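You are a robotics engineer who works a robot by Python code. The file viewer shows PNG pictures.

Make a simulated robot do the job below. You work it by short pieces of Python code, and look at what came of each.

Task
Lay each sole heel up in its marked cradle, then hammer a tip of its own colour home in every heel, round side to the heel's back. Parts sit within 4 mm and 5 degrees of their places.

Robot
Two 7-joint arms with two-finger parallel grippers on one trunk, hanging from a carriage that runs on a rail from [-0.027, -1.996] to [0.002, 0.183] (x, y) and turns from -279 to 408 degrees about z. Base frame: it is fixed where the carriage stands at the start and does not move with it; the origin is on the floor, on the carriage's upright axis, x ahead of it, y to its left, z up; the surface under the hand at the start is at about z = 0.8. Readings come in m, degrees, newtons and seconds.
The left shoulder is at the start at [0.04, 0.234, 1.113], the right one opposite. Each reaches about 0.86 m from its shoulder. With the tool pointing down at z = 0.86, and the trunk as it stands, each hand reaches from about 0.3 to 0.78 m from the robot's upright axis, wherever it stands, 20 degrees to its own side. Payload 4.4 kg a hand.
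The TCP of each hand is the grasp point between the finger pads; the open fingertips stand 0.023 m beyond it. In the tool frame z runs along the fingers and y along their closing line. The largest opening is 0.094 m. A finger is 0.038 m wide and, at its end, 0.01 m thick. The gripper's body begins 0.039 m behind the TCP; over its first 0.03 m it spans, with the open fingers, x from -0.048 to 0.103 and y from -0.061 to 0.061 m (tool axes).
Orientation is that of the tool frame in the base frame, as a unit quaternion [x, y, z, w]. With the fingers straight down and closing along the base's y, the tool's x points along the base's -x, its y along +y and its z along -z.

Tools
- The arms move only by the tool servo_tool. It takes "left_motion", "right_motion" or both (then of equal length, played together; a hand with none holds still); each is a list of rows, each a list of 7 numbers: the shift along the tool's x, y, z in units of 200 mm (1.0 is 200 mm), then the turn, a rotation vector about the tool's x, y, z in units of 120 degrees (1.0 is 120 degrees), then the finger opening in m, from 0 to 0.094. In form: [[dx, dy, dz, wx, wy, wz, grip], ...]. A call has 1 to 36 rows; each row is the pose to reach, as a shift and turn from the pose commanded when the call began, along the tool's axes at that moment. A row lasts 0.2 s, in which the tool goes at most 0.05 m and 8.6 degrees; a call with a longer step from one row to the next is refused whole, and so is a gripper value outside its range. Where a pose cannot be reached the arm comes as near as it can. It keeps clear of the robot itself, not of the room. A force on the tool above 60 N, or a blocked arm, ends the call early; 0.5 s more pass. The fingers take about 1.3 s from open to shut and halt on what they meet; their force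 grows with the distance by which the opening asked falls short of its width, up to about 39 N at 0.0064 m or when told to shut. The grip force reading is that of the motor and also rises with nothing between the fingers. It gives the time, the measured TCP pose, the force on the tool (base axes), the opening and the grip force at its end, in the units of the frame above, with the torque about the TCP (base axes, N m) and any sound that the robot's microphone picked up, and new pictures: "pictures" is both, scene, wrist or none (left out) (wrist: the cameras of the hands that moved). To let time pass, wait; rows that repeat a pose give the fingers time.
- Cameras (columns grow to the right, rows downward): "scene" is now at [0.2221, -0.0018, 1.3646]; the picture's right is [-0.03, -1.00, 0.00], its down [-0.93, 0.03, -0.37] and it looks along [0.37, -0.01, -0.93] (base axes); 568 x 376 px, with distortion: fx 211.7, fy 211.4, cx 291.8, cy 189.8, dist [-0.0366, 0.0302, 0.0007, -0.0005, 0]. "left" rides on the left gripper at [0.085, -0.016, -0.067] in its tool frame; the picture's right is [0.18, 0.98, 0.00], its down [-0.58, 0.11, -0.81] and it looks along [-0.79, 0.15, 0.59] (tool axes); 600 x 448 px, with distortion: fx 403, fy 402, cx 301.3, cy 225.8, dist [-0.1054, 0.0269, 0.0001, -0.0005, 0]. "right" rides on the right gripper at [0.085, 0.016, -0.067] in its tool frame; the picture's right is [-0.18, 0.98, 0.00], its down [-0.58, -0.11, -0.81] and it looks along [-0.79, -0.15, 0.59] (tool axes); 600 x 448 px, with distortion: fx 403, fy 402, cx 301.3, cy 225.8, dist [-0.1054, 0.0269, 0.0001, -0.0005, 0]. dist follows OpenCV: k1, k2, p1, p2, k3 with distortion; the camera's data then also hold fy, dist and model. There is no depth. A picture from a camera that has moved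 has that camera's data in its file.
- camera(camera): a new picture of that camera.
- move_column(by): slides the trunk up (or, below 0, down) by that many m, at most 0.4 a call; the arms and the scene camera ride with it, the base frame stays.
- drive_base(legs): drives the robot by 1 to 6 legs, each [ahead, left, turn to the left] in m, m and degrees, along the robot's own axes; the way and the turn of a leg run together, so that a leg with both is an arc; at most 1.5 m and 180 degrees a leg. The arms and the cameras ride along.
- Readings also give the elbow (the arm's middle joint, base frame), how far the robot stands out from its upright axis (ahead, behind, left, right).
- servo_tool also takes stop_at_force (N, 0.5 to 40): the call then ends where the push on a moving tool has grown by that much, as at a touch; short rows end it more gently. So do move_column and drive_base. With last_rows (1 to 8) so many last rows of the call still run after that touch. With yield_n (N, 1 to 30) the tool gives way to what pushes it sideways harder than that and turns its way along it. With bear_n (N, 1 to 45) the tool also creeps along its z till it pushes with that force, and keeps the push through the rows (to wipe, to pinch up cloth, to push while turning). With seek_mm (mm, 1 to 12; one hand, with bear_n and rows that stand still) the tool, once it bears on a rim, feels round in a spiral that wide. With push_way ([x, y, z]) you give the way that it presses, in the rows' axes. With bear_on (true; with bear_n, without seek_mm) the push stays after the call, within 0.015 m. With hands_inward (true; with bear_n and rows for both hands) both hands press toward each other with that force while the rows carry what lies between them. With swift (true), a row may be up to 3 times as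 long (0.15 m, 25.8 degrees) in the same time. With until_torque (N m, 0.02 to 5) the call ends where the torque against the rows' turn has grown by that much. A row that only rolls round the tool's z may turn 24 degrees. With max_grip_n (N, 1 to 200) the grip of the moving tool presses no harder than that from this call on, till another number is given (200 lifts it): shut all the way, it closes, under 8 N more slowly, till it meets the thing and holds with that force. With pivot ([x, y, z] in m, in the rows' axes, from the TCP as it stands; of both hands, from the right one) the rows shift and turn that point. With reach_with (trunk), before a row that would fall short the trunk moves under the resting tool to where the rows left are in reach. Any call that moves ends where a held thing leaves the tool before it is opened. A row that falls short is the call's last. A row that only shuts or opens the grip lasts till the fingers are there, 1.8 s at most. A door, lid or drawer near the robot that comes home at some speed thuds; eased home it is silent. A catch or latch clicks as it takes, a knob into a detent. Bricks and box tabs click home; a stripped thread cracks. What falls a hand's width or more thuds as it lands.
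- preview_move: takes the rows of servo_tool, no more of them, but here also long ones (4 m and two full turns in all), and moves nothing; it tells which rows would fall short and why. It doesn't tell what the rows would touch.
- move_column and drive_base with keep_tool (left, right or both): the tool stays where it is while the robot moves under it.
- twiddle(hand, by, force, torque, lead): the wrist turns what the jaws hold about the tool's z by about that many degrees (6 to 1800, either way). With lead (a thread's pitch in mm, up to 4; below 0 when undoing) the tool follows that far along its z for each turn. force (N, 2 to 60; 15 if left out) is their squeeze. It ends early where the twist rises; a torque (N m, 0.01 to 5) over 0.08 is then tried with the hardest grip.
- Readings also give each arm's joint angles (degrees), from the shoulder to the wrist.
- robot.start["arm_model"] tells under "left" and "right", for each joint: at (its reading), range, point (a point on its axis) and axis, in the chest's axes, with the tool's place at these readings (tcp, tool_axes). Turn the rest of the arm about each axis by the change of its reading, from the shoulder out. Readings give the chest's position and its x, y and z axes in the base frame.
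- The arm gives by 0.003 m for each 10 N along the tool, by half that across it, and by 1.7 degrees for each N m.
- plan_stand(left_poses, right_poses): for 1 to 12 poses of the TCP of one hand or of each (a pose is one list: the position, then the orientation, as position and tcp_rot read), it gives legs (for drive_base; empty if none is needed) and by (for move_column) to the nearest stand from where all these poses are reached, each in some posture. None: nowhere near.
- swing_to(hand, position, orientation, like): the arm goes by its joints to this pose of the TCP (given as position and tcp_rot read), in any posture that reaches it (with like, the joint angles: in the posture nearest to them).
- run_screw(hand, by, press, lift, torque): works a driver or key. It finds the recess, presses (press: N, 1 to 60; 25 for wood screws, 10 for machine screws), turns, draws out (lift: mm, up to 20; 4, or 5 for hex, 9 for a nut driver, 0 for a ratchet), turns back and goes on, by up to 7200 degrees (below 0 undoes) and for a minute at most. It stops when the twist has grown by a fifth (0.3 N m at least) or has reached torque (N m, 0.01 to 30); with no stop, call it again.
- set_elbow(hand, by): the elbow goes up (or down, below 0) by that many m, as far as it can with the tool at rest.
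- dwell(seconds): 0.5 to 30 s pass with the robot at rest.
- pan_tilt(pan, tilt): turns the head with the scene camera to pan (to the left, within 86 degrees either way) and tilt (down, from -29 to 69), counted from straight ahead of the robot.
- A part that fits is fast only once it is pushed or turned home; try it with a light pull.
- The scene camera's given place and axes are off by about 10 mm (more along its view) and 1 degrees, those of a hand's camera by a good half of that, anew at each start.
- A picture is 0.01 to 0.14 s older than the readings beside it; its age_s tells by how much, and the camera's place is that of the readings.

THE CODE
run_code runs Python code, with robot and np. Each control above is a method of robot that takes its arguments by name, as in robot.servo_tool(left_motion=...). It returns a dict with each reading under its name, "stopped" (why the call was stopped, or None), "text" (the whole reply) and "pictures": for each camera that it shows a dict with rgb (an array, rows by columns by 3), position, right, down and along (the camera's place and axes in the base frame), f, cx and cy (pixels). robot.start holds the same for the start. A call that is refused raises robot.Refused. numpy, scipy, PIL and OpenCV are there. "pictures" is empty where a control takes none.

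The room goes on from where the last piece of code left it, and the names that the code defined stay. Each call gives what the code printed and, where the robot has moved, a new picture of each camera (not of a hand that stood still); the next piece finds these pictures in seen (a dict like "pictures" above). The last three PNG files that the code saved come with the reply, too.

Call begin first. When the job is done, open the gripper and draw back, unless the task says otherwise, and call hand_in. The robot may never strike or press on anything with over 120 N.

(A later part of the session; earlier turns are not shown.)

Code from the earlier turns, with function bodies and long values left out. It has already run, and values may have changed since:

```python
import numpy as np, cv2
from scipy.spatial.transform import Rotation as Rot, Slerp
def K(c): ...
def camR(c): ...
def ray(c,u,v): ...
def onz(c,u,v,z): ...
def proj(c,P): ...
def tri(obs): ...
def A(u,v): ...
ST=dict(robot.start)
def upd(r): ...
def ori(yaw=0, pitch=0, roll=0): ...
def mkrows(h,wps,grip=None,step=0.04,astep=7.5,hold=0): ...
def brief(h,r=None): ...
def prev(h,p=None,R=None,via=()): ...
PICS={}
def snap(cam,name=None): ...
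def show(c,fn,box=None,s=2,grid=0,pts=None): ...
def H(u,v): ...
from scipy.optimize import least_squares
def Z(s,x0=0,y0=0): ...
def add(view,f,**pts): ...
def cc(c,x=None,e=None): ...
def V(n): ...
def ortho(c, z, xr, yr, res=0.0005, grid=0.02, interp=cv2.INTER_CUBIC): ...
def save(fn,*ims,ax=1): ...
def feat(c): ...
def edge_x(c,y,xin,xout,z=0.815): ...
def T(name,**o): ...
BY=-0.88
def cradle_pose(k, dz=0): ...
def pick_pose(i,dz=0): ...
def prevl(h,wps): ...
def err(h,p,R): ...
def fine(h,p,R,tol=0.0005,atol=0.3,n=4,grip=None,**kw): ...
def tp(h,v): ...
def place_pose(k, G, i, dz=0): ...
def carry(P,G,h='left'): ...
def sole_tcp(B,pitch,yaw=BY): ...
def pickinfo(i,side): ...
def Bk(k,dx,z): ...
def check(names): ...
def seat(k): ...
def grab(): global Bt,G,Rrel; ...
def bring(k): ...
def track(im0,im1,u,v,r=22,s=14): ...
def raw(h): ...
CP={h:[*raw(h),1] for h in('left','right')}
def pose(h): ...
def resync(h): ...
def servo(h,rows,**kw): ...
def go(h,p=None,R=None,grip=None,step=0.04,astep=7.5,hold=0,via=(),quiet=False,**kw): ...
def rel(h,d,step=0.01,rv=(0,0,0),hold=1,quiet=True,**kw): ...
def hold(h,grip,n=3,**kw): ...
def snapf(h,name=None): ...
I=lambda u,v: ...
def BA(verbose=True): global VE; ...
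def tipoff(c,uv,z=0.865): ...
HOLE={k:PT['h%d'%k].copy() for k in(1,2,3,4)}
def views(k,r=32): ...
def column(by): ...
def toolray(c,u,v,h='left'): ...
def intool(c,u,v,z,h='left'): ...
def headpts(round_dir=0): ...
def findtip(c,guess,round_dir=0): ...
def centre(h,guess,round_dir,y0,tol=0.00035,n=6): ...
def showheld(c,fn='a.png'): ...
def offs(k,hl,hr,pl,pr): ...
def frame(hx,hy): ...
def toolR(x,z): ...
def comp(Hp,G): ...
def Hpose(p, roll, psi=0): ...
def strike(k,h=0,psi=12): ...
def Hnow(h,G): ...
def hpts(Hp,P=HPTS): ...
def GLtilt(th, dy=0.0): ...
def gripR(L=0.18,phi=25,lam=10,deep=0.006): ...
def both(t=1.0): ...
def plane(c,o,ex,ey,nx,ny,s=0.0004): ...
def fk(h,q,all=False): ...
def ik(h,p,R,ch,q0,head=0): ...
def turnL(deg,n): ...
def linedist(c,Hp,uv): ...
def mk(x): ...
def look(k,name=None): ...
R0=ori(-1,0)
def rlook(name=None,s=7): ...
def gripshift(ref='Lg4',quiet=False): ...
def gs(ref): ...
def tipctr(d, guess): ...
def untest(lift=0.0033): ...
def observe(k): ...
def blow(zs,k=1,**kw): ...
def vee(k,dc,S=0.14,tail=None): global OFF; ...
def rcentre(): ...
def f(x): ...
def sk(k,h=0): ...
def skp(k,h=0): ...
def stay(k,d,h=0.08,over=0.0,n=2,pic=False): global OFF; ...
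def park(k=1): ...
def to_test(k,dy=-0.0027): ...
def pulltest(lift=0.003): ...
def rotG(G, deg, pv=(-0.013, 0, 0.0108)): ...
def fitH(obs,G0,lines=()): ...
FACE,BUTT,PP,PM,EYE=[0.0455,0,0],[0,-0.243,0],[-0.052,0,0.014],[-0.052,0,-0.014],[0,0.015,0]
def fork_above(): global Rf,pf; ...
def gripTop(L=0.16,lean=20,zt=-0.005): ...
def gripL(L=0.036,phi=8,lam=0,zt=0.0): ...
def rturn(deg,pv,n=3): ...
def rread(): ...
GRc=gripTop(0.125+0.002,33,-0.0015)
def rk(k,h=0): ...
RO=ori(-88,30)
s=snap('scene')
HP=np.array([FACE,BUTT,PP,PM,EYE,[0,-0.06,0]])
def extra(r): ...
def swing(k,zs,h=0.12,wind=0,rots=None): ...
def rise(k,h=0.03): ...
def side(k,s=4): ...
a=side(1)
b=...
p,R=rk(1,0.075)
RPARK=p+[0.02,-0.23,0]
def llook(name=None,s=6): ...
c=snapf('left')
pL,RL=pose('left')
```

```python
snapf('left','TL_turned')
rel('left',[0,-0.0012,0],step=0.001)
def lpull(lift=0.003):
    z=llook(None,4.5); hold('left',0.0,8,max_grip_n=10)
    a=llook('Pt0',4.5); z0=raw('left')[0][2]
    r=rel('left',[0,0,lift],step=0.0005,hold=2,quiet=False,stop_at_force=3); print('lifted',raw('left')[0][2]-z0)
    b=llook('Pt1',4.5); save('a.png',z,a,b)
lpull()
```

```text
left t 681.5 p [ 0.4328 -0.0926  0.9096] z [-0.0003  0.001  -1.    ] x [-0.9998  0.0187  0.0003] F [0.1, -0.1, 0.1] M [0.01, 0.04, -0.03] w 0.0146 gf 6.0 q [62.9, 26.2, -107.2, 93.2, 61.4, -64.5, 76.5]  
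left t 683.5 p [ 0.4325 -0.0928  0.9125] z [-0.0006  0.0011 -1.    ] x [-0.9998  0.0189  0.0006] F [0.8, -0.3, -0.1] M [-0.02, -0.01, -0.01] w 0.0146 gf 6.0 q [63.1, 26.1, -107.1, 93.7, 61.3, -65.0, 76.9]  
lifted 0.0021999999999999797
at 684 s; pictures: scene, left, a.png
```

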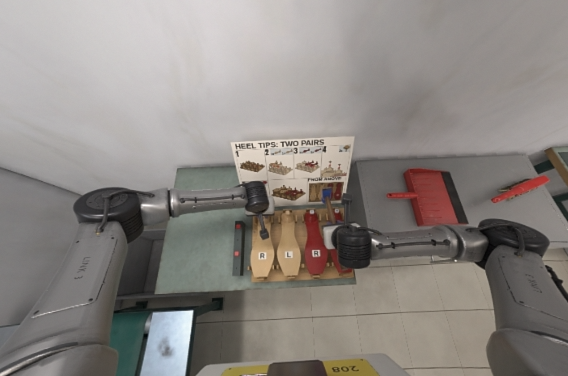

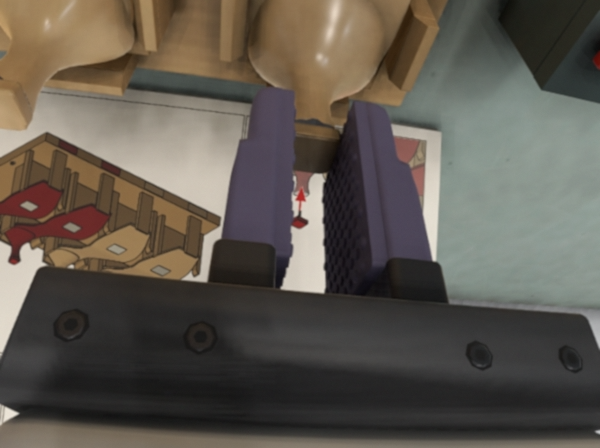

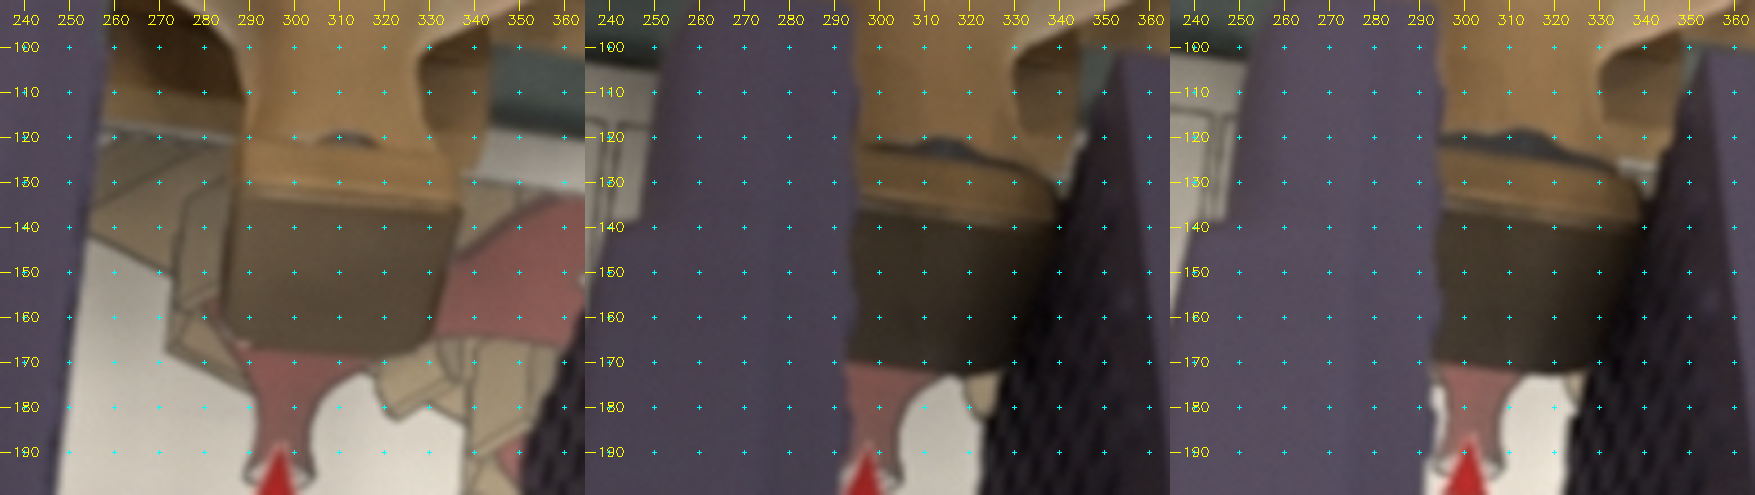

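```python
rel('left',[0,0,-0.003],step=0.001,hold=1,stop_at_force=5,quiet=False)
hold('left',0.03,5); a=llook('TL_ok',4.5); PL=pose('left')[0]
rel('left',[0,0,0.012],step=0.006,hold=0)
hold('left',0.004,5,max_grip_n=200)
r=rel('left',[0,0,-0.012],step=0.002,hold=0,stop_at_force=4,quiet=False)
for F in (15,25,38):
    r=servo('left',[[0,0,0,0,0,0,0.004]]*8,bear_n=F); brief('left')
b=llook(None,4.5)
rel('left',[0,0,0.022],step=0.006,hold=1); resync('left'); hold('left',0.034,4)
go('left',PL,R0,0.034,step=0.006,hold=1)
save('a.png',a,b,llook(None,4.5))
```

```text
left t 684.7 p [ 0.4325 -0.0931  0.9097] z [-0.0008  0.0013 -1.    ] x [-0.9998  0.0191  0.0008] F [0.4, 0.9, -0.1] M [0.01, 0.01, 0.0] w 0.0146 gf 6.0 q [63.0, 26.1, -107.1, 93.4, 61.4, -64.8, 76.7]  
left t 686.3 p [ 0.4325 -0.0933  0.9098] z [-0.0009  0.0014 -1.    ] x [-0.9998  0.0192  0.001 ] F [-0.1, -0.4, 0.2] M [-0.01, 0.01, -0.01] w 0.0298 gf 0.1 q [63.0, 26.2, -107.1, 93.5, 61.3, -64.8, 76.7]  
left t 689.0 p [ 0.4326 -0.0935  0.9222] z [-0.0012  0.0015 -1.    ] x [-0.9998  0.0194  0.0012] F [-0.3, -0.7, -0.4] M [-0.02, 0.01, -0.02] w 0.0031 gf 0.0 q [63.8, 26.7, -106.6, 95.1, 61.8, -66.0, 77.1]  
left t 691.0 p [ 0.4314 -0.0937  0.9148] z [-0.0012  0.0015 -1.    ] x [-0.9998  0.0194  0.0012] F [-0.2, 0.5, 1.4] M [0.01, -0.03, -0.01] w 0.0031 gf 0.0 q [62.9, 26.5, -106.6, 94.1, 61.2, -65.4, 76.8] STOP stopped in row 7 (left hand): the force on the tool changed by as much as was asked; the commanded pose now lies on the row's line, as far along as the tool got
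left t 692.7 p [ 0.4325 -0.094   0.9135] z [-0.0012  0.0015 -1.    ] x [-0.9998  0.0194  0.0012] F [-3.9, 1.2, 15.3] M [0.04, 0.11, 0.01] w 0.0031 gf 0.0 q [62.8, 26.4, -106.5, 93.9, 61.2, -65.4, 76.6]  
left t 694.5 p [ 0.4327 -0.0942  0.9134] z [-0.0012  0.0015 -1.    ] x [-0.9998  0.0194  0.0012] F [-6.0, 3.2, 22.9] M [0.08, 0.15, 0.01] w 0.0031 gf 0.1 q [62.7, 26.3, -106.3, 93.7, 61.3, -65.5, 76.5]  
left t 696.4 p [ 0.433  -0.0944  0.9132] z [-0.0012  0.0015 -1.    ] x [-0.9998  0.0194  0.0012] F [-10.2, 4.3, 36.6] M [0.11, 0.27, -0.01] w 0.0031 gf 0.0 q [62.6, 26.2, -106.1, 93.6, 61.4, -65.6, 76.4]  
left t 699.3 p [ 0.4324 -0.0923  0.9214] z [-0.002  0.002 -1.   ] x [-0.9998  0.02    0.002 ] F [-0.6, 1.6, 0.3] M [0.04, 0.02, -0.01] w 0.0341 gf 0.2 q [63.1, 27.0, -105.7, 95.1, 61.2, -66.5, 76.8]  
left t 700.0 p [ 0.4328 -0.0939  0.9098] z [ 0.      0.0013 -1.    ] x [-0.9998  0.0176  0.    ] F [-0.3, -0.3, 0.1] M [0.05, 0.0, -0.01] w 0.0341 gf 0.1 q [62.0, 26.0, -105.8, 92.9, 60.8, -65.5, 76.1]
at 700 s; pictures: scene, left, a.png
```

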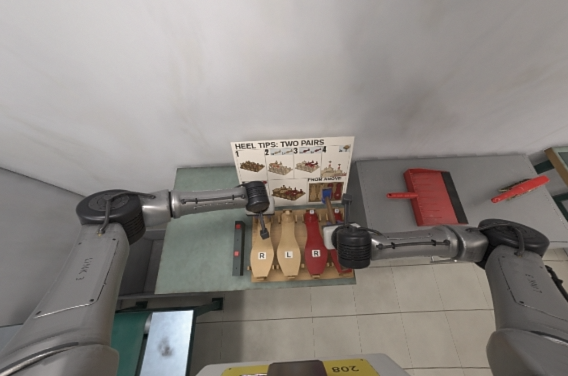

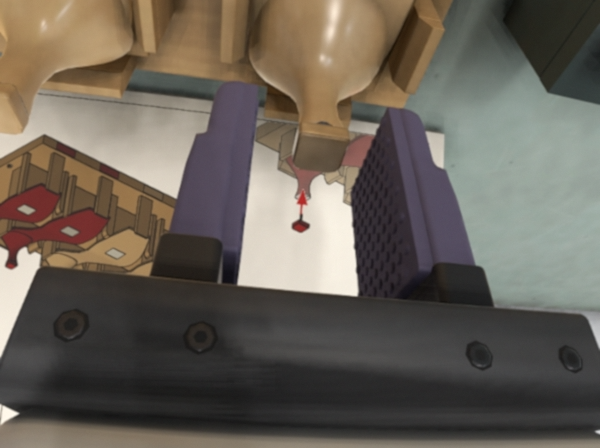

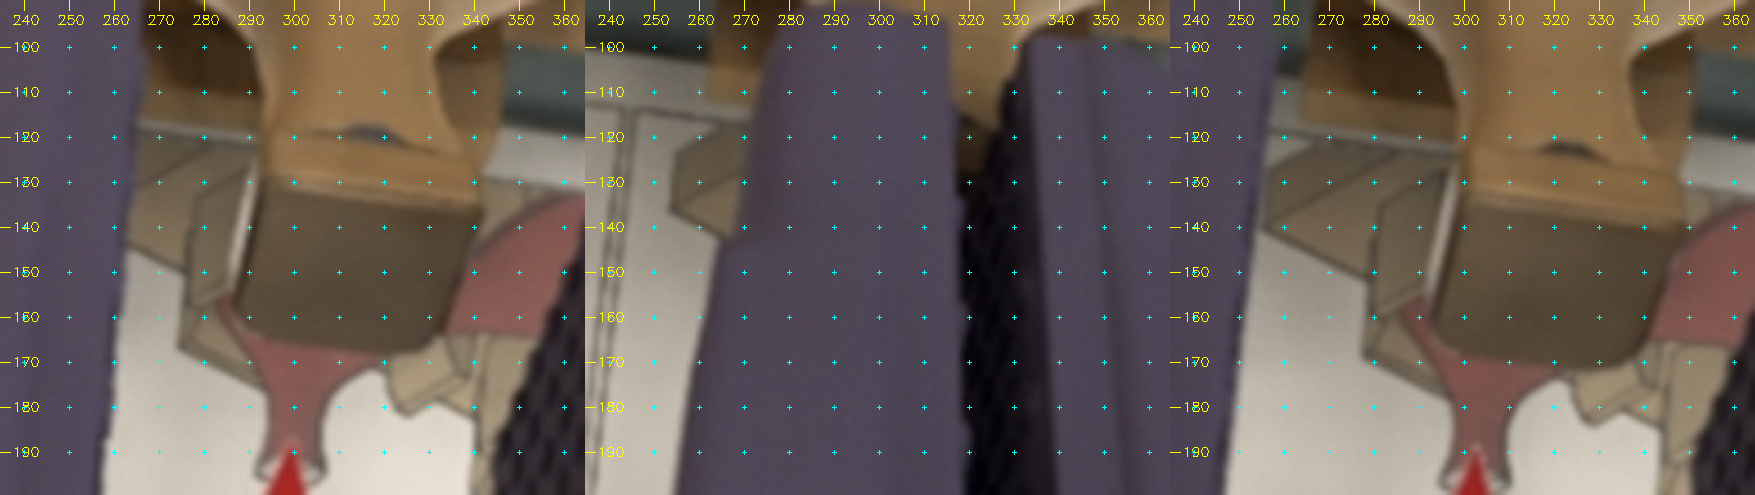

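```python
def ltip(d):
    T=PICS['TL_ok']['rgb'][114:172,284:346].astype('f4'); I=d['rgb'][80:220,240:390].astype('f4')
    g=lambda a:cv2.GaussianBlur(a.mean(2),(0,0),0.8)
    m=cv2.matchTemplate(g(I),g(T),cv2.TM_CCOEFF_NORMED); _,q,_,l=cv2.minMaxLoc(m); return np.array([l[0]+240-284,l[1]+80-114]),q
def lcentre():
    for i in range(4):
        e,q=ltip(snapf('left')); err=(e[0]+1.0)/3400; print(e,round(q,2))
        if abs(err)<0.0004 or q<0.6: break
        rel('left',[0,err*0.9,0],step=0.001)
lcentre(); lpull(0.0035)
```

```text
[6 3] 0.95
[1 3] 0.96
[-4  3] 0.95
[-1  5] 0.95
left t 705.1 p [ 0.4329 -0.093   0.9093] z [-0.0011  0.0029 -1.    ] x [-0.9998  0.019   0.0012] F [-0.4, -0.6, 0.2] M [-0.04, 0.0, 0.02] w 0.0142 gf 10.7 q [61.9, 26.3, -105.7, 93.0, 60.7, -65.5, 75.9]  
left t 707.1 p [ 0.4328 -0.0929  0.9127] z [-0.0015  0.003  -1.    ] x [-0.9998  0.0191  0.0016] F [-0.3, 0.1, 0.2] M [0.03, 0.02, 0.01] w 0.0142 gf 10.5 q [62.1, 26.7, -105.6, 93.7, 60.8, -65.8, 76.0]  
lifted 0.0036000000000000476
at 707 s; pictures: scene, left, a.png
```

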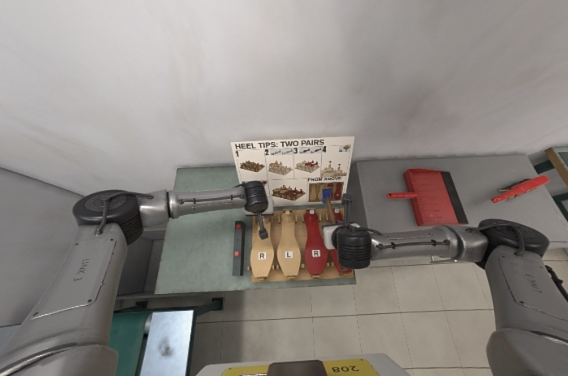

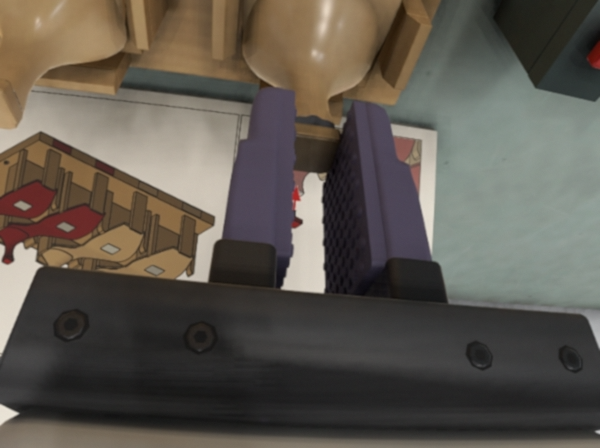

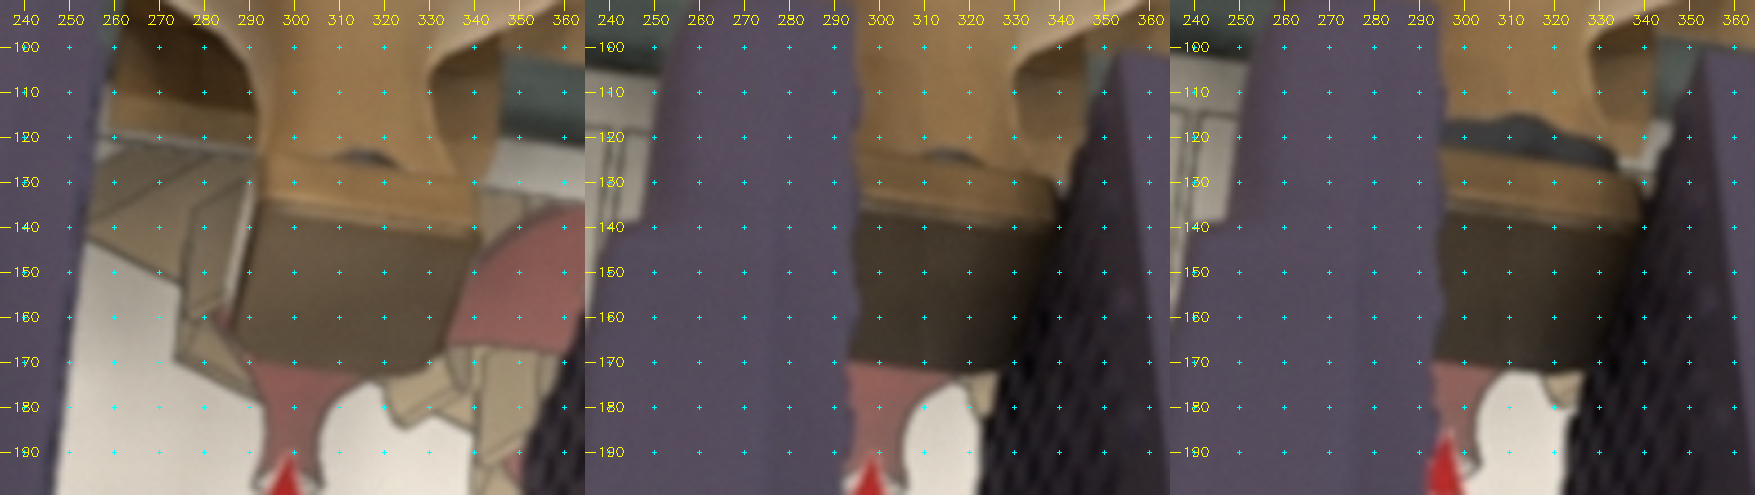

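```python
rel('left',[0,0,-0.0036],step=0.001,hold=1,stop_at_force=5,quiet=False)
hold('left',0.034,5); a=llook('TL_ok1',6)
def lobs(k,first=True):
    y=HOLE[k][1]+0.20
    if first:
        p,R=pose('left'); go('left',[0.36,y,0.975],RO,0.094,via=[(p+[0,0,0.05],R),([0.41,y-0.08,0.985],ori(-40,10))],hold=1,quiet=True)
    else: go('left',[0.36,y,0.975],RO,0.094,hold=1,quiet=True)
rel('left',[0,0,0.03],step=0.015,hold=0)
lobs(1); brief('left')
go('right',*rk(1,0.04),via=[rk(1,0.075)],step=0.02,hold=1)
c1=snapf('left','Ob6'); Hr=Hnow('right',GRc)
save('a.png',show(c1,None,(140,130,460,300),5,20,np.r_[proj(c1,hpts(Hr,HP)),proj(c1,HOLE[1]+[0,0,0.005])])); save('b.png',a)
```

```text
left t 708.3 p [ 0.4328 -0.0928  0.9091] z [-0.0016  0.0032 -1.    ] x [-0.9998  0.0193  0.0016] F [1.4, 0.3, 0.7] M [-0.01, -0.05, 0.0] w 0.0142 gf 10.1 q [61.8, 26.4, -105.6, 93.3, 60.6, -65.7, 76.1]  
left t 709.9 p [ 0.4328 -0.0928  0.9091] z [-0.0016  0.0033 -1.    ] x [-0.9998  0.0194  0.0017] F [0.0, 0.0, -0.3] M [0.01, 0.0, 0.0] w 0.0342 gf 0.1 q [61.8, 26.4, -105.6, 93.2, 60.6, -65.7, 76.0]  
left t 714.6 p [0.3597 0.1098 0.9742] z [ 0.0179 -0.501  -0.8653] x [-0.0307  0.8647 -0.5013] F [-0.8, 0.1, -0.1] M [-0.02, -0.02, 0.05] w 0.0941 gf 0.1 q [75.6, 67.0, -123.5, 111.4, 96.6, -27.9, -58.7]  
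right t 718.1 p [ 0.3139 -0.0993  0.99  ] z [ 0.4521  0.0308 -0.8914] x [0.8893 0.0617 0.4532] F [0.6, 0.7, -5.0] M [-0.07, 0.48, 0.0] w 0.0196 gf 38.8 q [41.1, 5.1, -92.7, 108.7, 14.2, -100.8, -87.8]
at 718 s; pictures: scene, right, left, a.png, b.png
```

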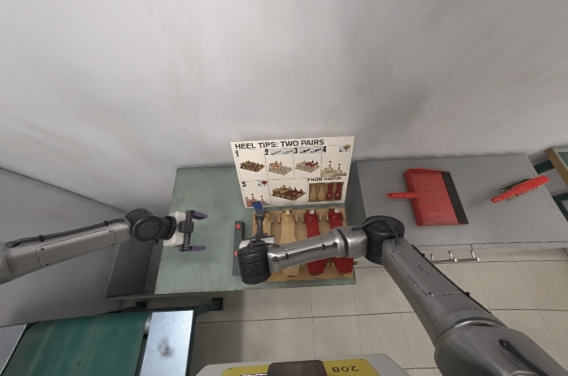

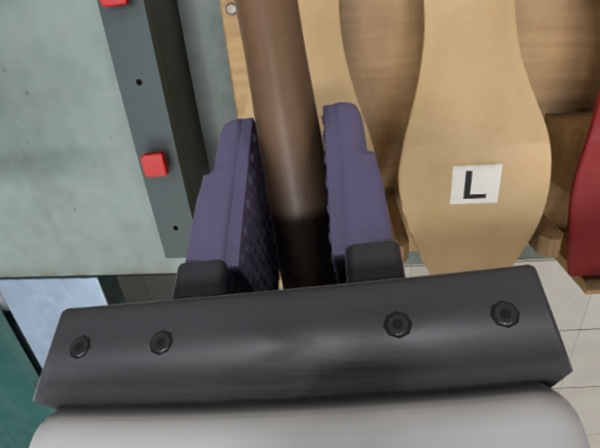

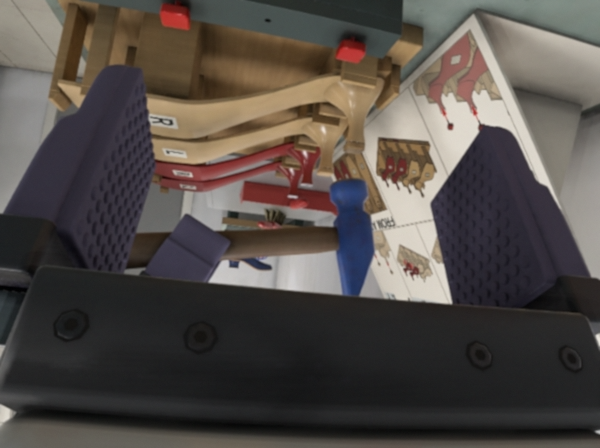

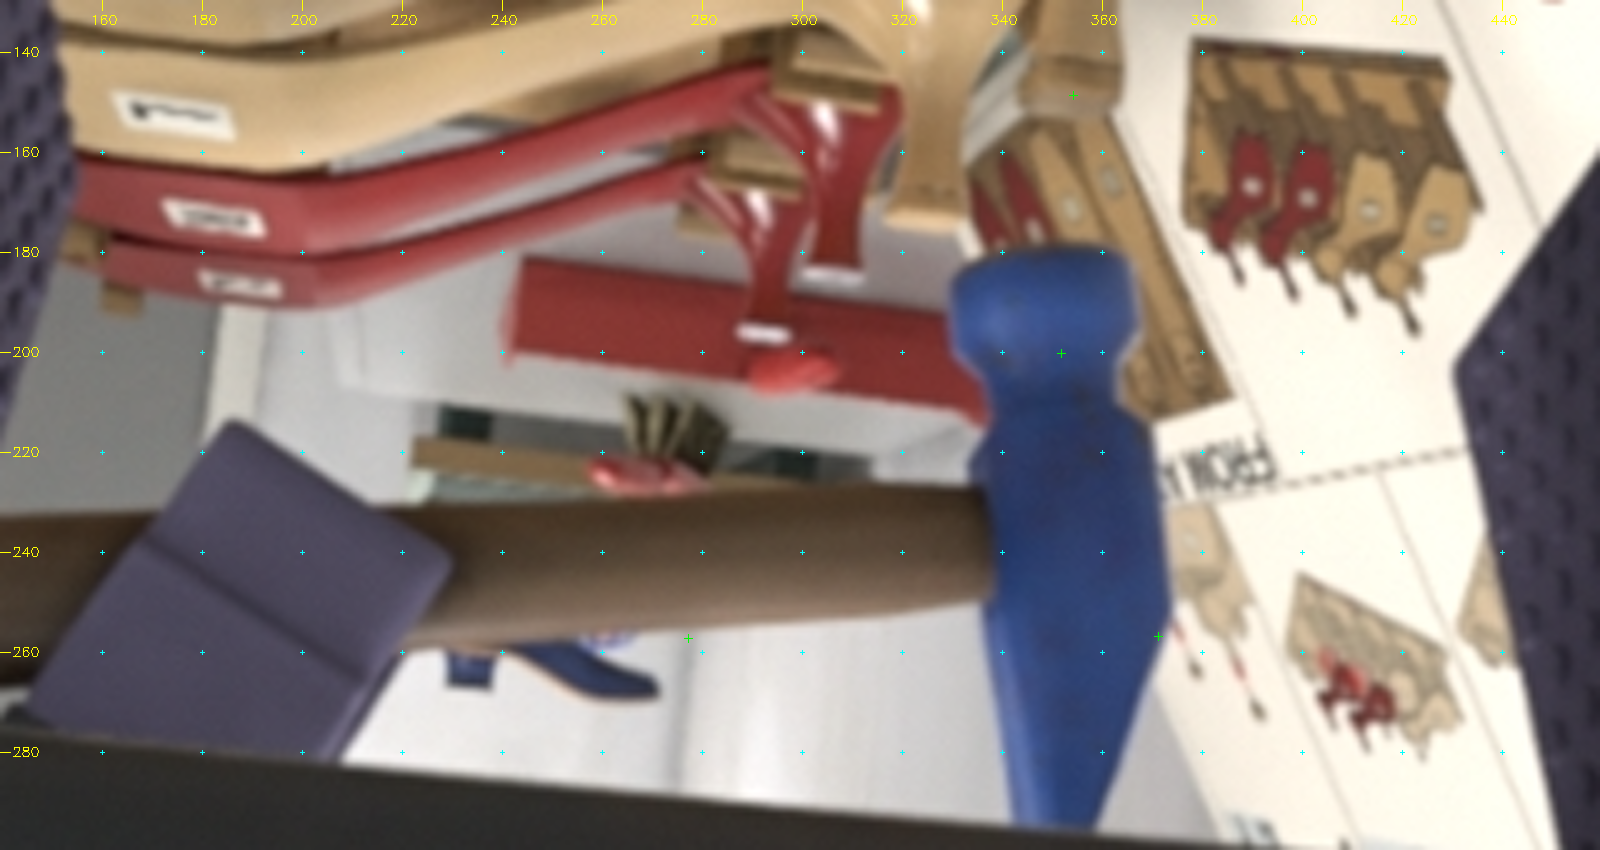

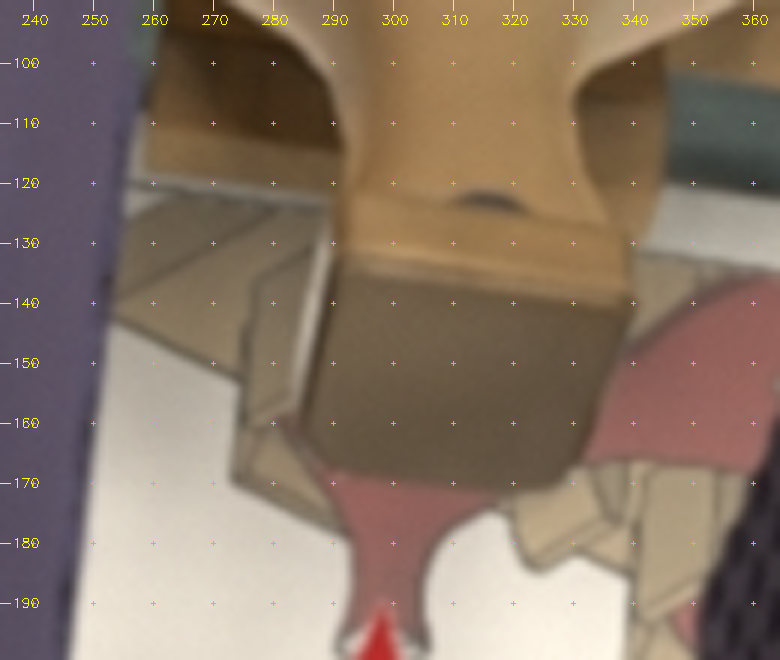

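```python
def fitR(c,face,lines,k):
    dt=0
    def f(x):
        Hr=Hnow('right',gripTop(*x)); return np.r_[proj(c,hpts(Hr,np.array([FACE])))[0]-face,[linedist(c,Hr,l) for l in lines]]
    s=least_squares(f,[0.127,35,-0.002],x_scale=[1e-3,1,1e-3]); print(np.round(s.x,4),np.round(s.fun,1)); return s.x
GX=fitR(c1,(348,181.5),[(240,244.7),(280,241.5),(315,240)],1); GRc=gripTop(*GX)
UP=3.5; RX=np.zeros(3); print(hpts(sk(1),np.array([BUTT])),rk(1))
go('right',*rk(1,0.012),step=0.01,astep=3,hold=1)
r=rel('right',[0,0,-0.02],step=0.002,hold=0,stop_at_force=2.5,quiet=False)
c1=snapf('left','Ob7'); Hr=Hnow('right',GRc); print(hpts(Hr,HP[:2]))
save('a.png',show(c1,None,(140,120,460,290),3.4,20,np.r_[proj(c1,hpts(Hr,HP)),proj(c1,HOLE[1]+[0,0,0.005])])[:576],show(snap('scene'),None,(230,190,294,254),9,20,proj(s,hpts(Hr,HP))))
```

```text
[ 0.1223 36.666   0.0077] [-0.  -0.1  0.3 -0.5  0.1]
[[ 0.1934 -0.1075  0.95  ]] (array([ 0.3094, -0.0994,  0.9491]), Rotation.from_matrix(array([[ 0.8351,  0.0698,  0.5457],
                            [ 0.0584, -0.9976,  0.0382],
                            [ 0.5471, -0.    , -0.8371]])))
right t 719.2 p [ 0.3088 -0.0995  0.9611] z [ 0.5447  0.0382 -0.8378] x [0.8357 0.0587 0.546 ] F [0.1, -0.5, -4.1] M [-0.04, 0.49, 0.0] w 0.0196 gf 38.3 q [39.7, 5.2, -97.8, 106.3, 5.9, -97.9, -84.7]  
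right t 721.4 p [ 0.3086 -0.1004  0.9501] z [ 0.5447  0.0382 -0.8378] x [0.8357 0.0587 0.546 ] F [0.4, 0.9, -3.2] M [-0.04, 0.28, 0.0] w 0.0196 gf 39.3 q [39.2, 5.2, -98.6, 104.5, 4.8, -96.3, -84.3] STOP stopped in row 8 (right hand): the force on the tool changed by as much as was asked; the commanded pose now lies on the row's line, as far along as the tool got
[[ 0.4317 -0.0918  0.8906]
 [ 0.1926 -0.1085  0.9512]]
at 721 s; pictures: scene, right, a.png
```

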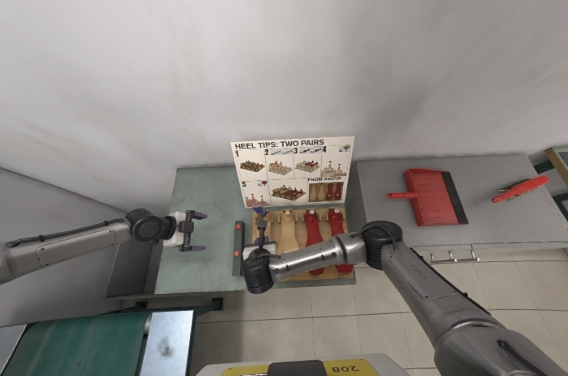

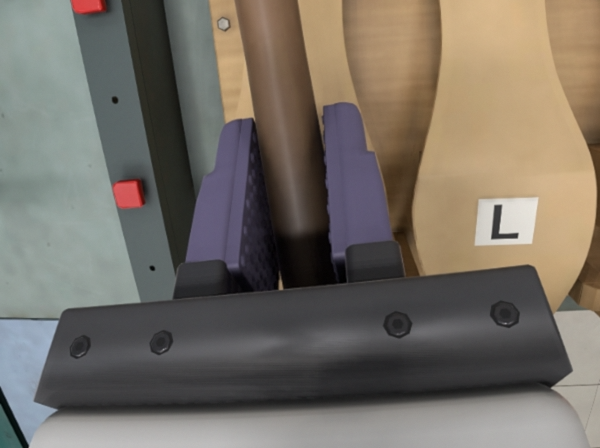

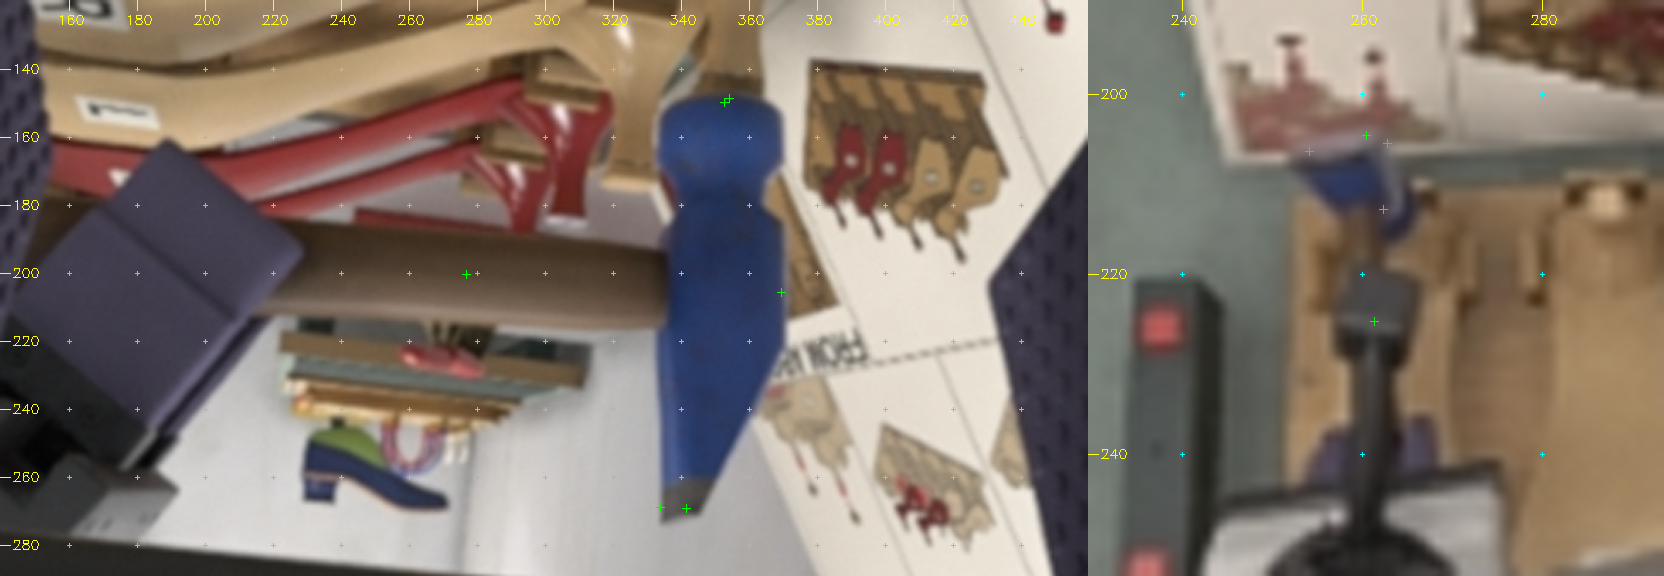

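```python
UP=4.5; RX=np.array([0.001,0,0.001])
def facepx(k):
    c=snapf('left'); u,v=proj(c,hpts(Hnow('right',GRc),np.array([FACE])))[0]; im=c['rgb'].astype(int)
    U,V=int(u),int(v); w=im[V-25:V+20,U-30:U+30]; m=((w[...,2]-w[...,0])>25)&(w[...,2]>w[...,1]+12)
    rows=np.nonzero(m.sum(1)>14)[0]; top=rows[0]; xs=np.nonzero(m[top+8])[0]
    return np.array([(xs[0]+xs[-1])/2+U-30-u, top+V-25-v])
def series(k,n,zs=(-0.026,-0.009,-0.009),h=0.12):
    global RX
    rise(k,0.03); f0=facepx(k); a=side(k); print('start',np.round(f0,1)); R00=RX.copy()
    for i in range(n):
        r=swing(k,list(zs),h=h)
        if i==n-1: b=side(k)
        rise(k,0.03); f=facepx(k); print('   face px',np.round(f,1)); RX=R00+np.array([-(f-f0)[0],0,-(f-f0)[1]])/1250
        if r['stopped']: b=side(k); break
    save('a.png',a,b,side(k))
series(1,5)
```

```text
start [-3.2  0.9]
dur 1.0 z -0.0052 F [0.6, 0.5, -0.1] w 0.0196 [] None
   face px [-1.6  0.9]
dur 0.9 z -0.0056 F [0.6, -0.3, -2.0] w 0.0196 [] None
   face px [-1.5 -0.5]
dur 1.0 z -0.0084 F [0.1, -0.6, -1.3] w 0.0196 [] None
   face px [-2.9 -2.9]
dur 0.9 z -0.0103 F [0.7, -0.8, 0.3] w 0.0196 [] None
   face px [-4.5 -1.9]
dur 1.1 z -0.0011 F [0.3, 0.4, -1.4] w 0.0196 [] None
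   face px [-3.5 -4.4]
at 741 s; pictures: scene, right, a.png
```

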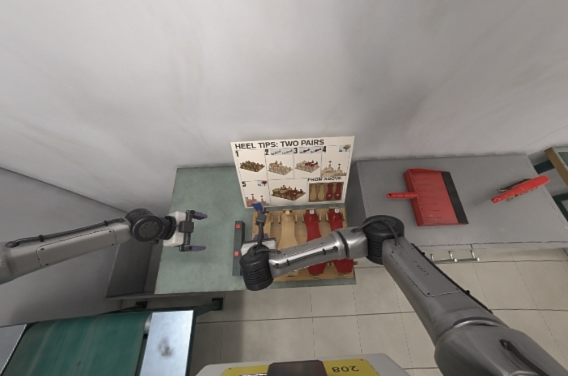

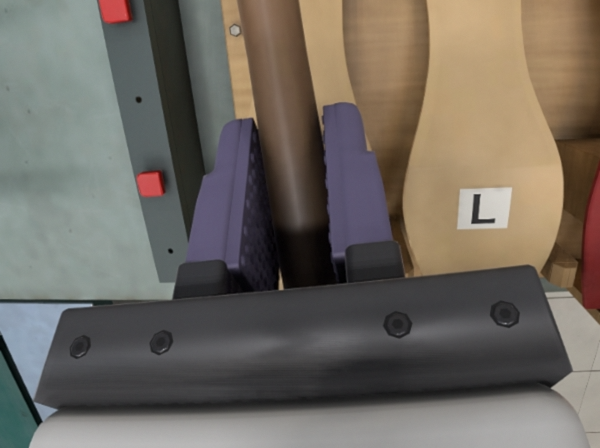

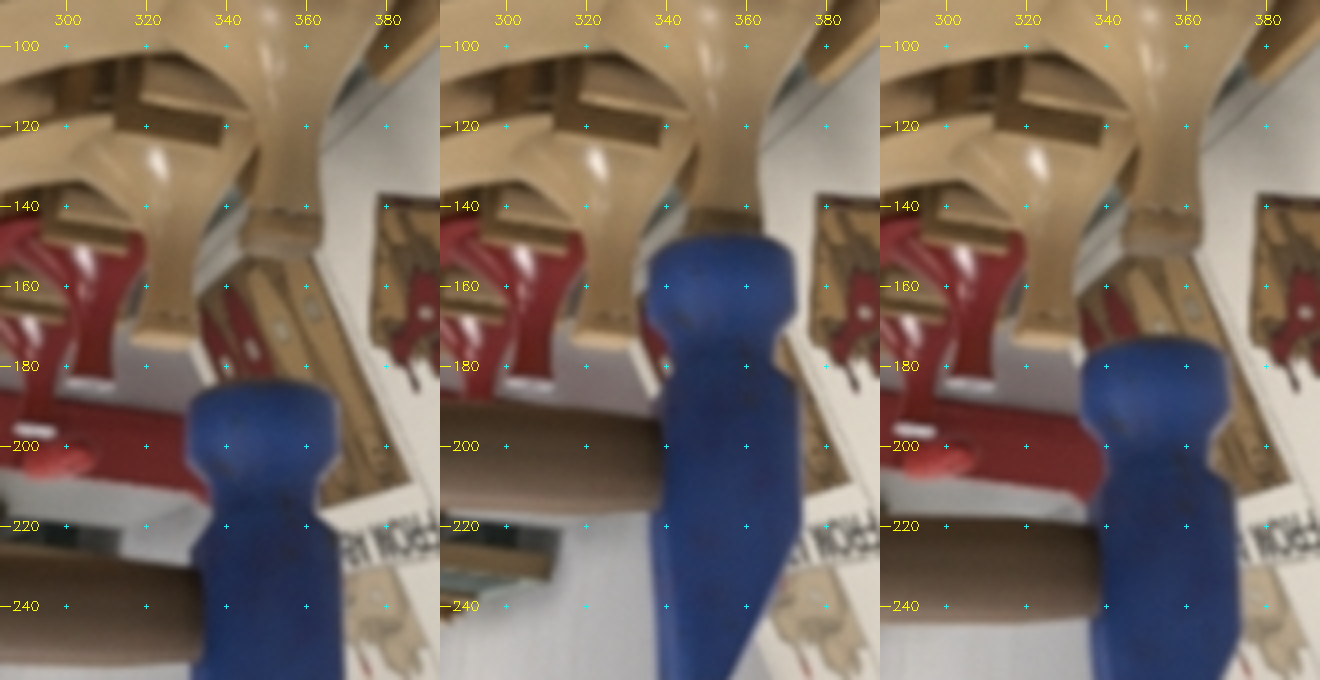

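```python
def swing(k,zs,h=0.12):
    go('right',*rk(k,h),step=0.025,astep=5,hold=2,quiet=True)
    p,R=pose('right'); n=CP['right'][2]; t0=ST['time']
    rows=[[*(R.inv().apply(rk(k,z)[0]-p)/0.2),0,0,0,0.0] for z in zs]
    r=servo('right',rows,swift=True)
    if not r['stopped']: CP['right']=[rk(k,zs[-1])[0],R,min(n,4)]
    print('dur',round(ST['time']-t0,1),'z',round(r['right_position'][2]-rk(k,0)[0][2],4),'F',r['right_ft_force'],'w',r['right_grip_width'],extra(r),r['stopped'])
    return r
def moveto(k):
    global RX
    p,R=pose('right'); go('right',*rk(k,0.05),via=[(p+[0,0,0.025],R)],step=0.02,hold=1,quiet=True); resync('right'); rel('right',[0,0,-0.005],step=0.005)
    lobs(k,False)
    go('right',*rk(k,0.012),step=0.01,hold=1)
    r=rel('right',[0,0,-0.022],step=0.002,hold=0,stop_at_force=2.5,quiet=False)
    c1=snapf('left','Ob7'); Hr=Hnow('right',GRc); print('face',hpts(Hr,HP[:1]),'dz',pose('right')[0]-rk(k,0)[0]); s=snap('scene'); u,v=np.round(proj(s,HOLE[k])[0])
    save('a.png',show(c1,None,(140,120,460,290),3.4,20,np.r_[proj(c1,hpts(Hr,HP)),proj(c1,HOLE[k]+[0,0,0.005])])[:576],show(s,None,(u-32,v-24,u+32,v+40),9,20,np.r_[proj(s,hpts(Hr,HP)),proj(s,HOLE[k])]))
moveto(2)
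```

```text
right t 746.5 p [ 0.3111 -0.1953  0.9683] z [ 0.5318  0.0364 -0.8461] x [0.8441 0.0582 0.533 ] F [0.1, 0.2, -3.8] M [0.0, 0.5, 0.0] w 0.0196 gf 39.3 q [40.8, 20.0, -98.0, 119.2, 5.6, -96.2, -84.9]  
right t 748.8 p [ 0.3114 -0.1951  0.9553] z [ 0.5318  0.0364 -0.8461] x [0.8441 0.0582 0.533 ] F [0.2, 0.5, -2.6] M [-0.03, 0.3, -0.02] w 0.0196 gf 39.4 q [40.2, 19.8, -98.8, 117.3, 4.3, -94.5, -84.5] STOP stopped in row 9 (right hand): the force on the tool changed by as much as was asked; the commanded pose now lies on the row's line, as far along as the tool got
face [[ 0.4336 -0.1867  0.8939]] dz [ 0.0005  0.0002 -0.0013]
at 749 s; pictures: scene, right, left, a.png
```

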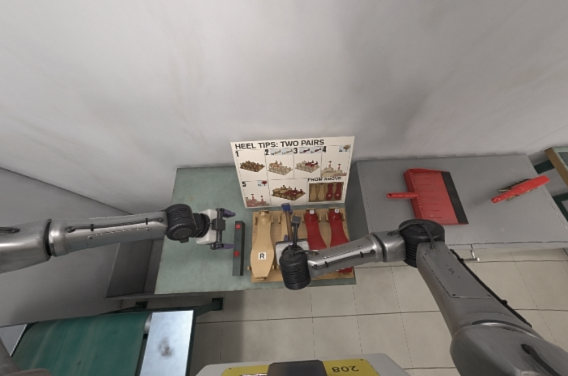

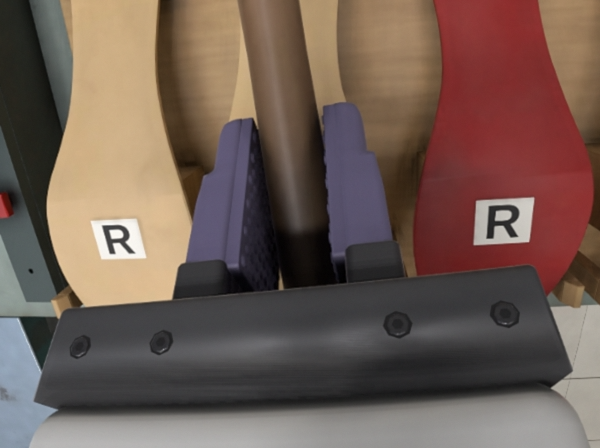

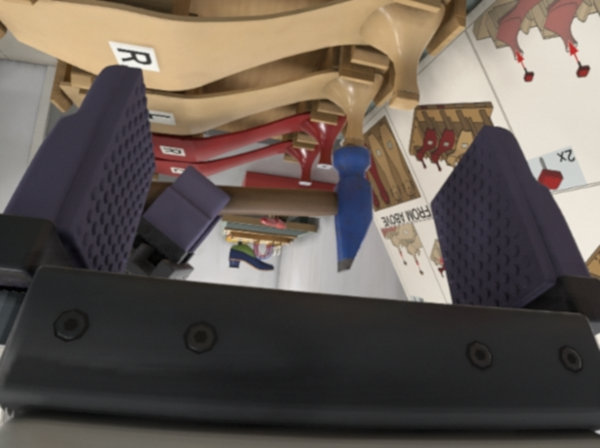

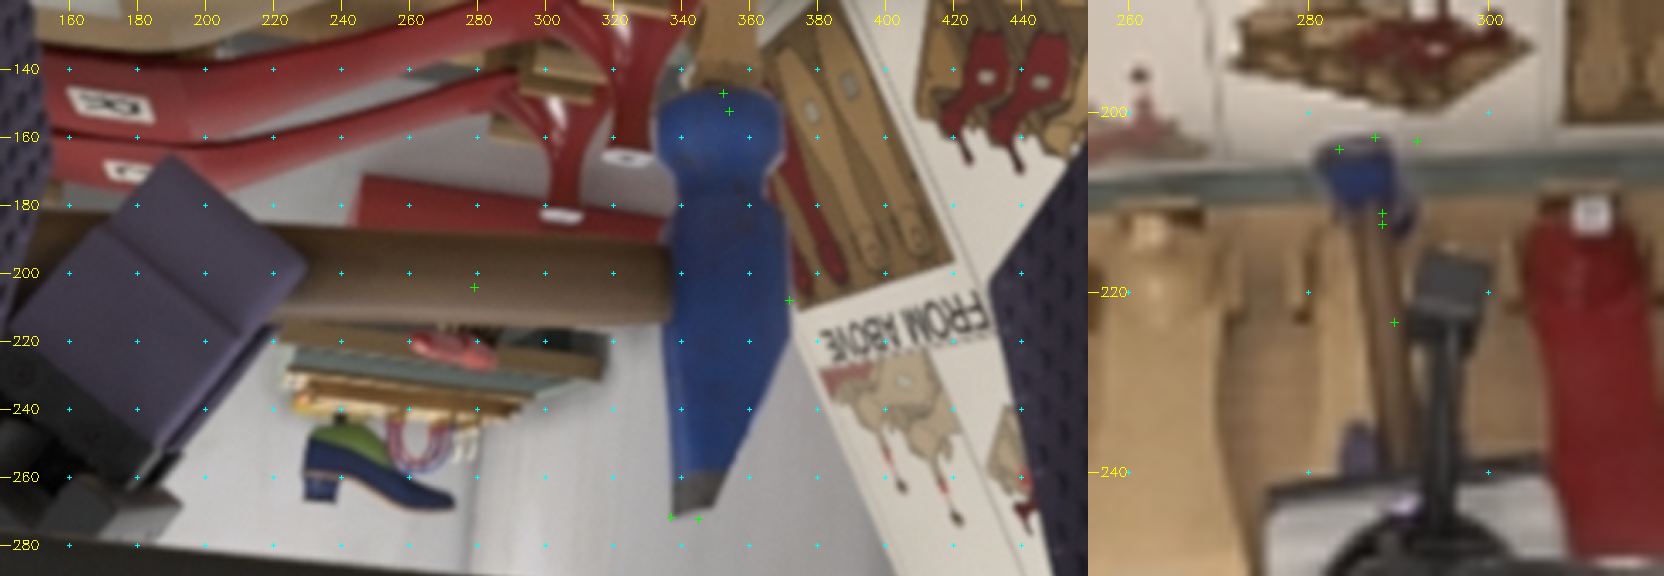

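```python
ROLL=2.0
def rk(k,h=0):
    Hp=sk(k,h); F=HOLE[k]+[0,0,0.005+h]; Q=Rot.from_euler('x',ROLL,degrees=True)
    p,R=comp((F+Q.apply(Hp[0]-F),Q*Hp[1]),GRc); return p+RX,R
RX=RX+[0,0,-0.001]; UP=3.5
series(2,6)
```

```text
start [-3.2 -3.7]
dur 0.8 z -0.0039 F [1.5, -0.6, -1.5] w 0.0196 [] None
   face px [-4.1 -4.2]
dur 1.0 z -0.0105 F [-0.1, 1.0, -1.2] w 0.0196 [] None
   face px [-3.9 -3.6]
dur 1.5 z -0.0085 F [2.5, -0.1, -0.3] w 0.0194 [] None
   face px [-4.4 -3.2]
dur 1.0 z -0.0094 F [0.0, -0.6, -0.3] w 0.0197 [] None
   face px [-4.1 -4.7]
dur 1.0 z -0.0075 F [0.3, -1.4, -1.4] w 0.0197 [] None
   face px [-3.2 -5.1]
dur 1.0 z -0.0104 F [-0.3, 0.1, -0.1] w 0.0197 [] None
   face px [-2.7 -6.9]
at 774 s; pictures: scene, right, a.png
```

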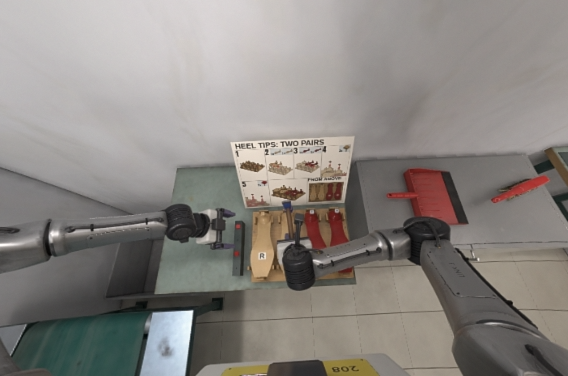

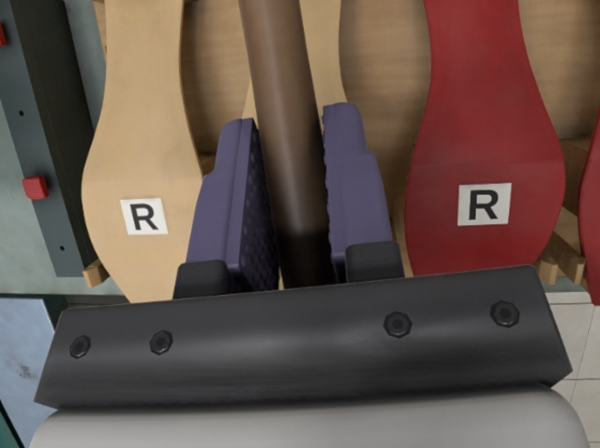

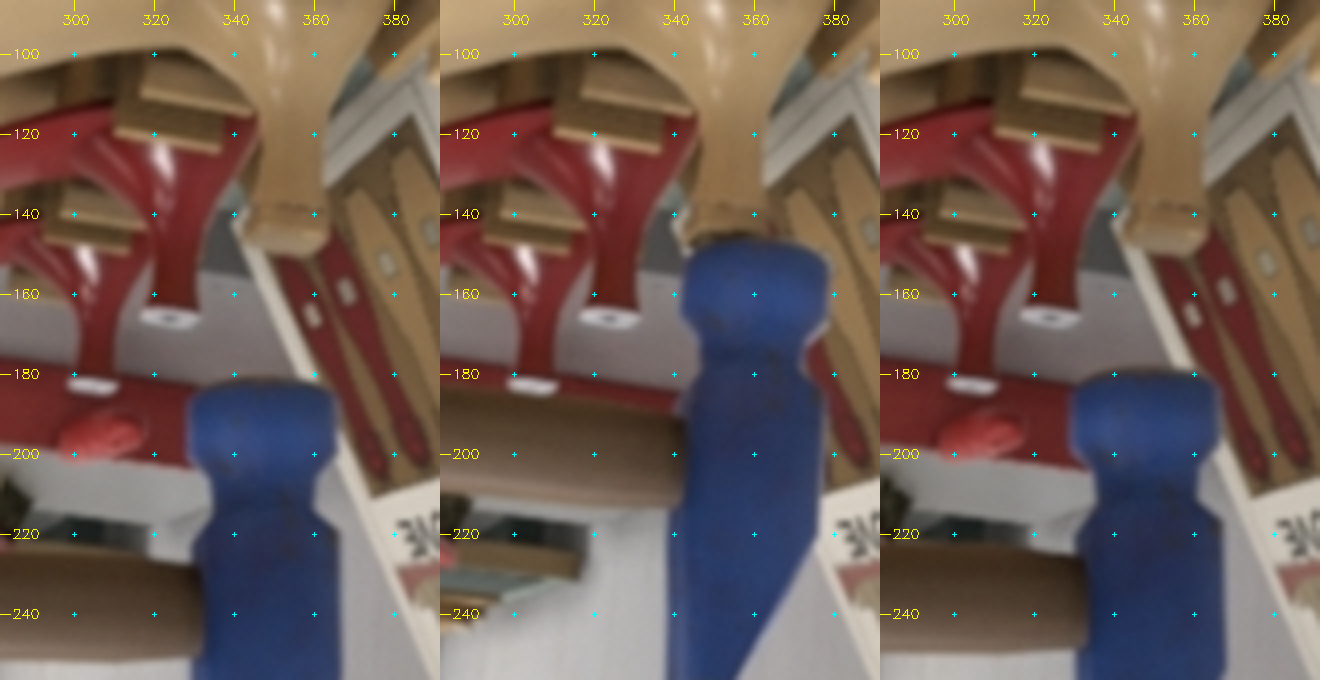

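```python
p,R=rk(2,0.07); RPARK=p+[0.03,-0.24,0]
prevl('right',[(p,R),(RPARK,R)])
go('right',RPARK,R,via=[(p,R)],step=0.02,hold=0)
def rect(c,P,half=0.014,s=0.00005):
    n=int(2*half/s); return plane(c,np.array(P)+[half,half,0],[0,-1,0],[-1,0,0],n,n,s)
def inspect_tip(k,first=False,z=0.9155):
    p=np.array([HOLE[k][0],HOLE[k][1]-0.001,z])
    via=[([0.41,HOLE[k][1]+0.10,0.985],ori(-40,10)),(p+[0,0,0.04],R0)] if first else [(pose('left')[0]+[0,0,0.015],R0),(p+[0,0,0.015],R0)]
    go('left',p,R0,0.04,via=via,hold=1,quiet=True); c=snapf('left','IT%d'%k)
    im=rect(c,HOLE[k]+[0,0,0.005]); n=im.shape[0]
    hull=cv2.convexHull(((0.014-headpts(BY)[:,[1,0]])/0.00005).astype('i4')); cv2.polylines(im,[hull],True,(0,255,0),1)
    return np.concatenate([im,show(c,None,(250,85,362,197),5)],1)
a=inspect_tip(1,True); b=inspect_tip(2); save('a.png',a,b,ax=0)
```

```text
right every row is in reach
right t 778.1 p [ 0.3388 -0.4377  1.0263] z [ 0.546   0.0664 -0.8352] x [0.8349 0.0399 0.549 ] F [0.3, -0.2, -3.7] M [-0.06, 0.54, 0.02] w 0.0194 gf 39.1 q [47.3, 64.7, -95.2, 137.8, 9.8, -69.2, -93.2]
at 783 s; pictures: scene, right, left, a.png
```

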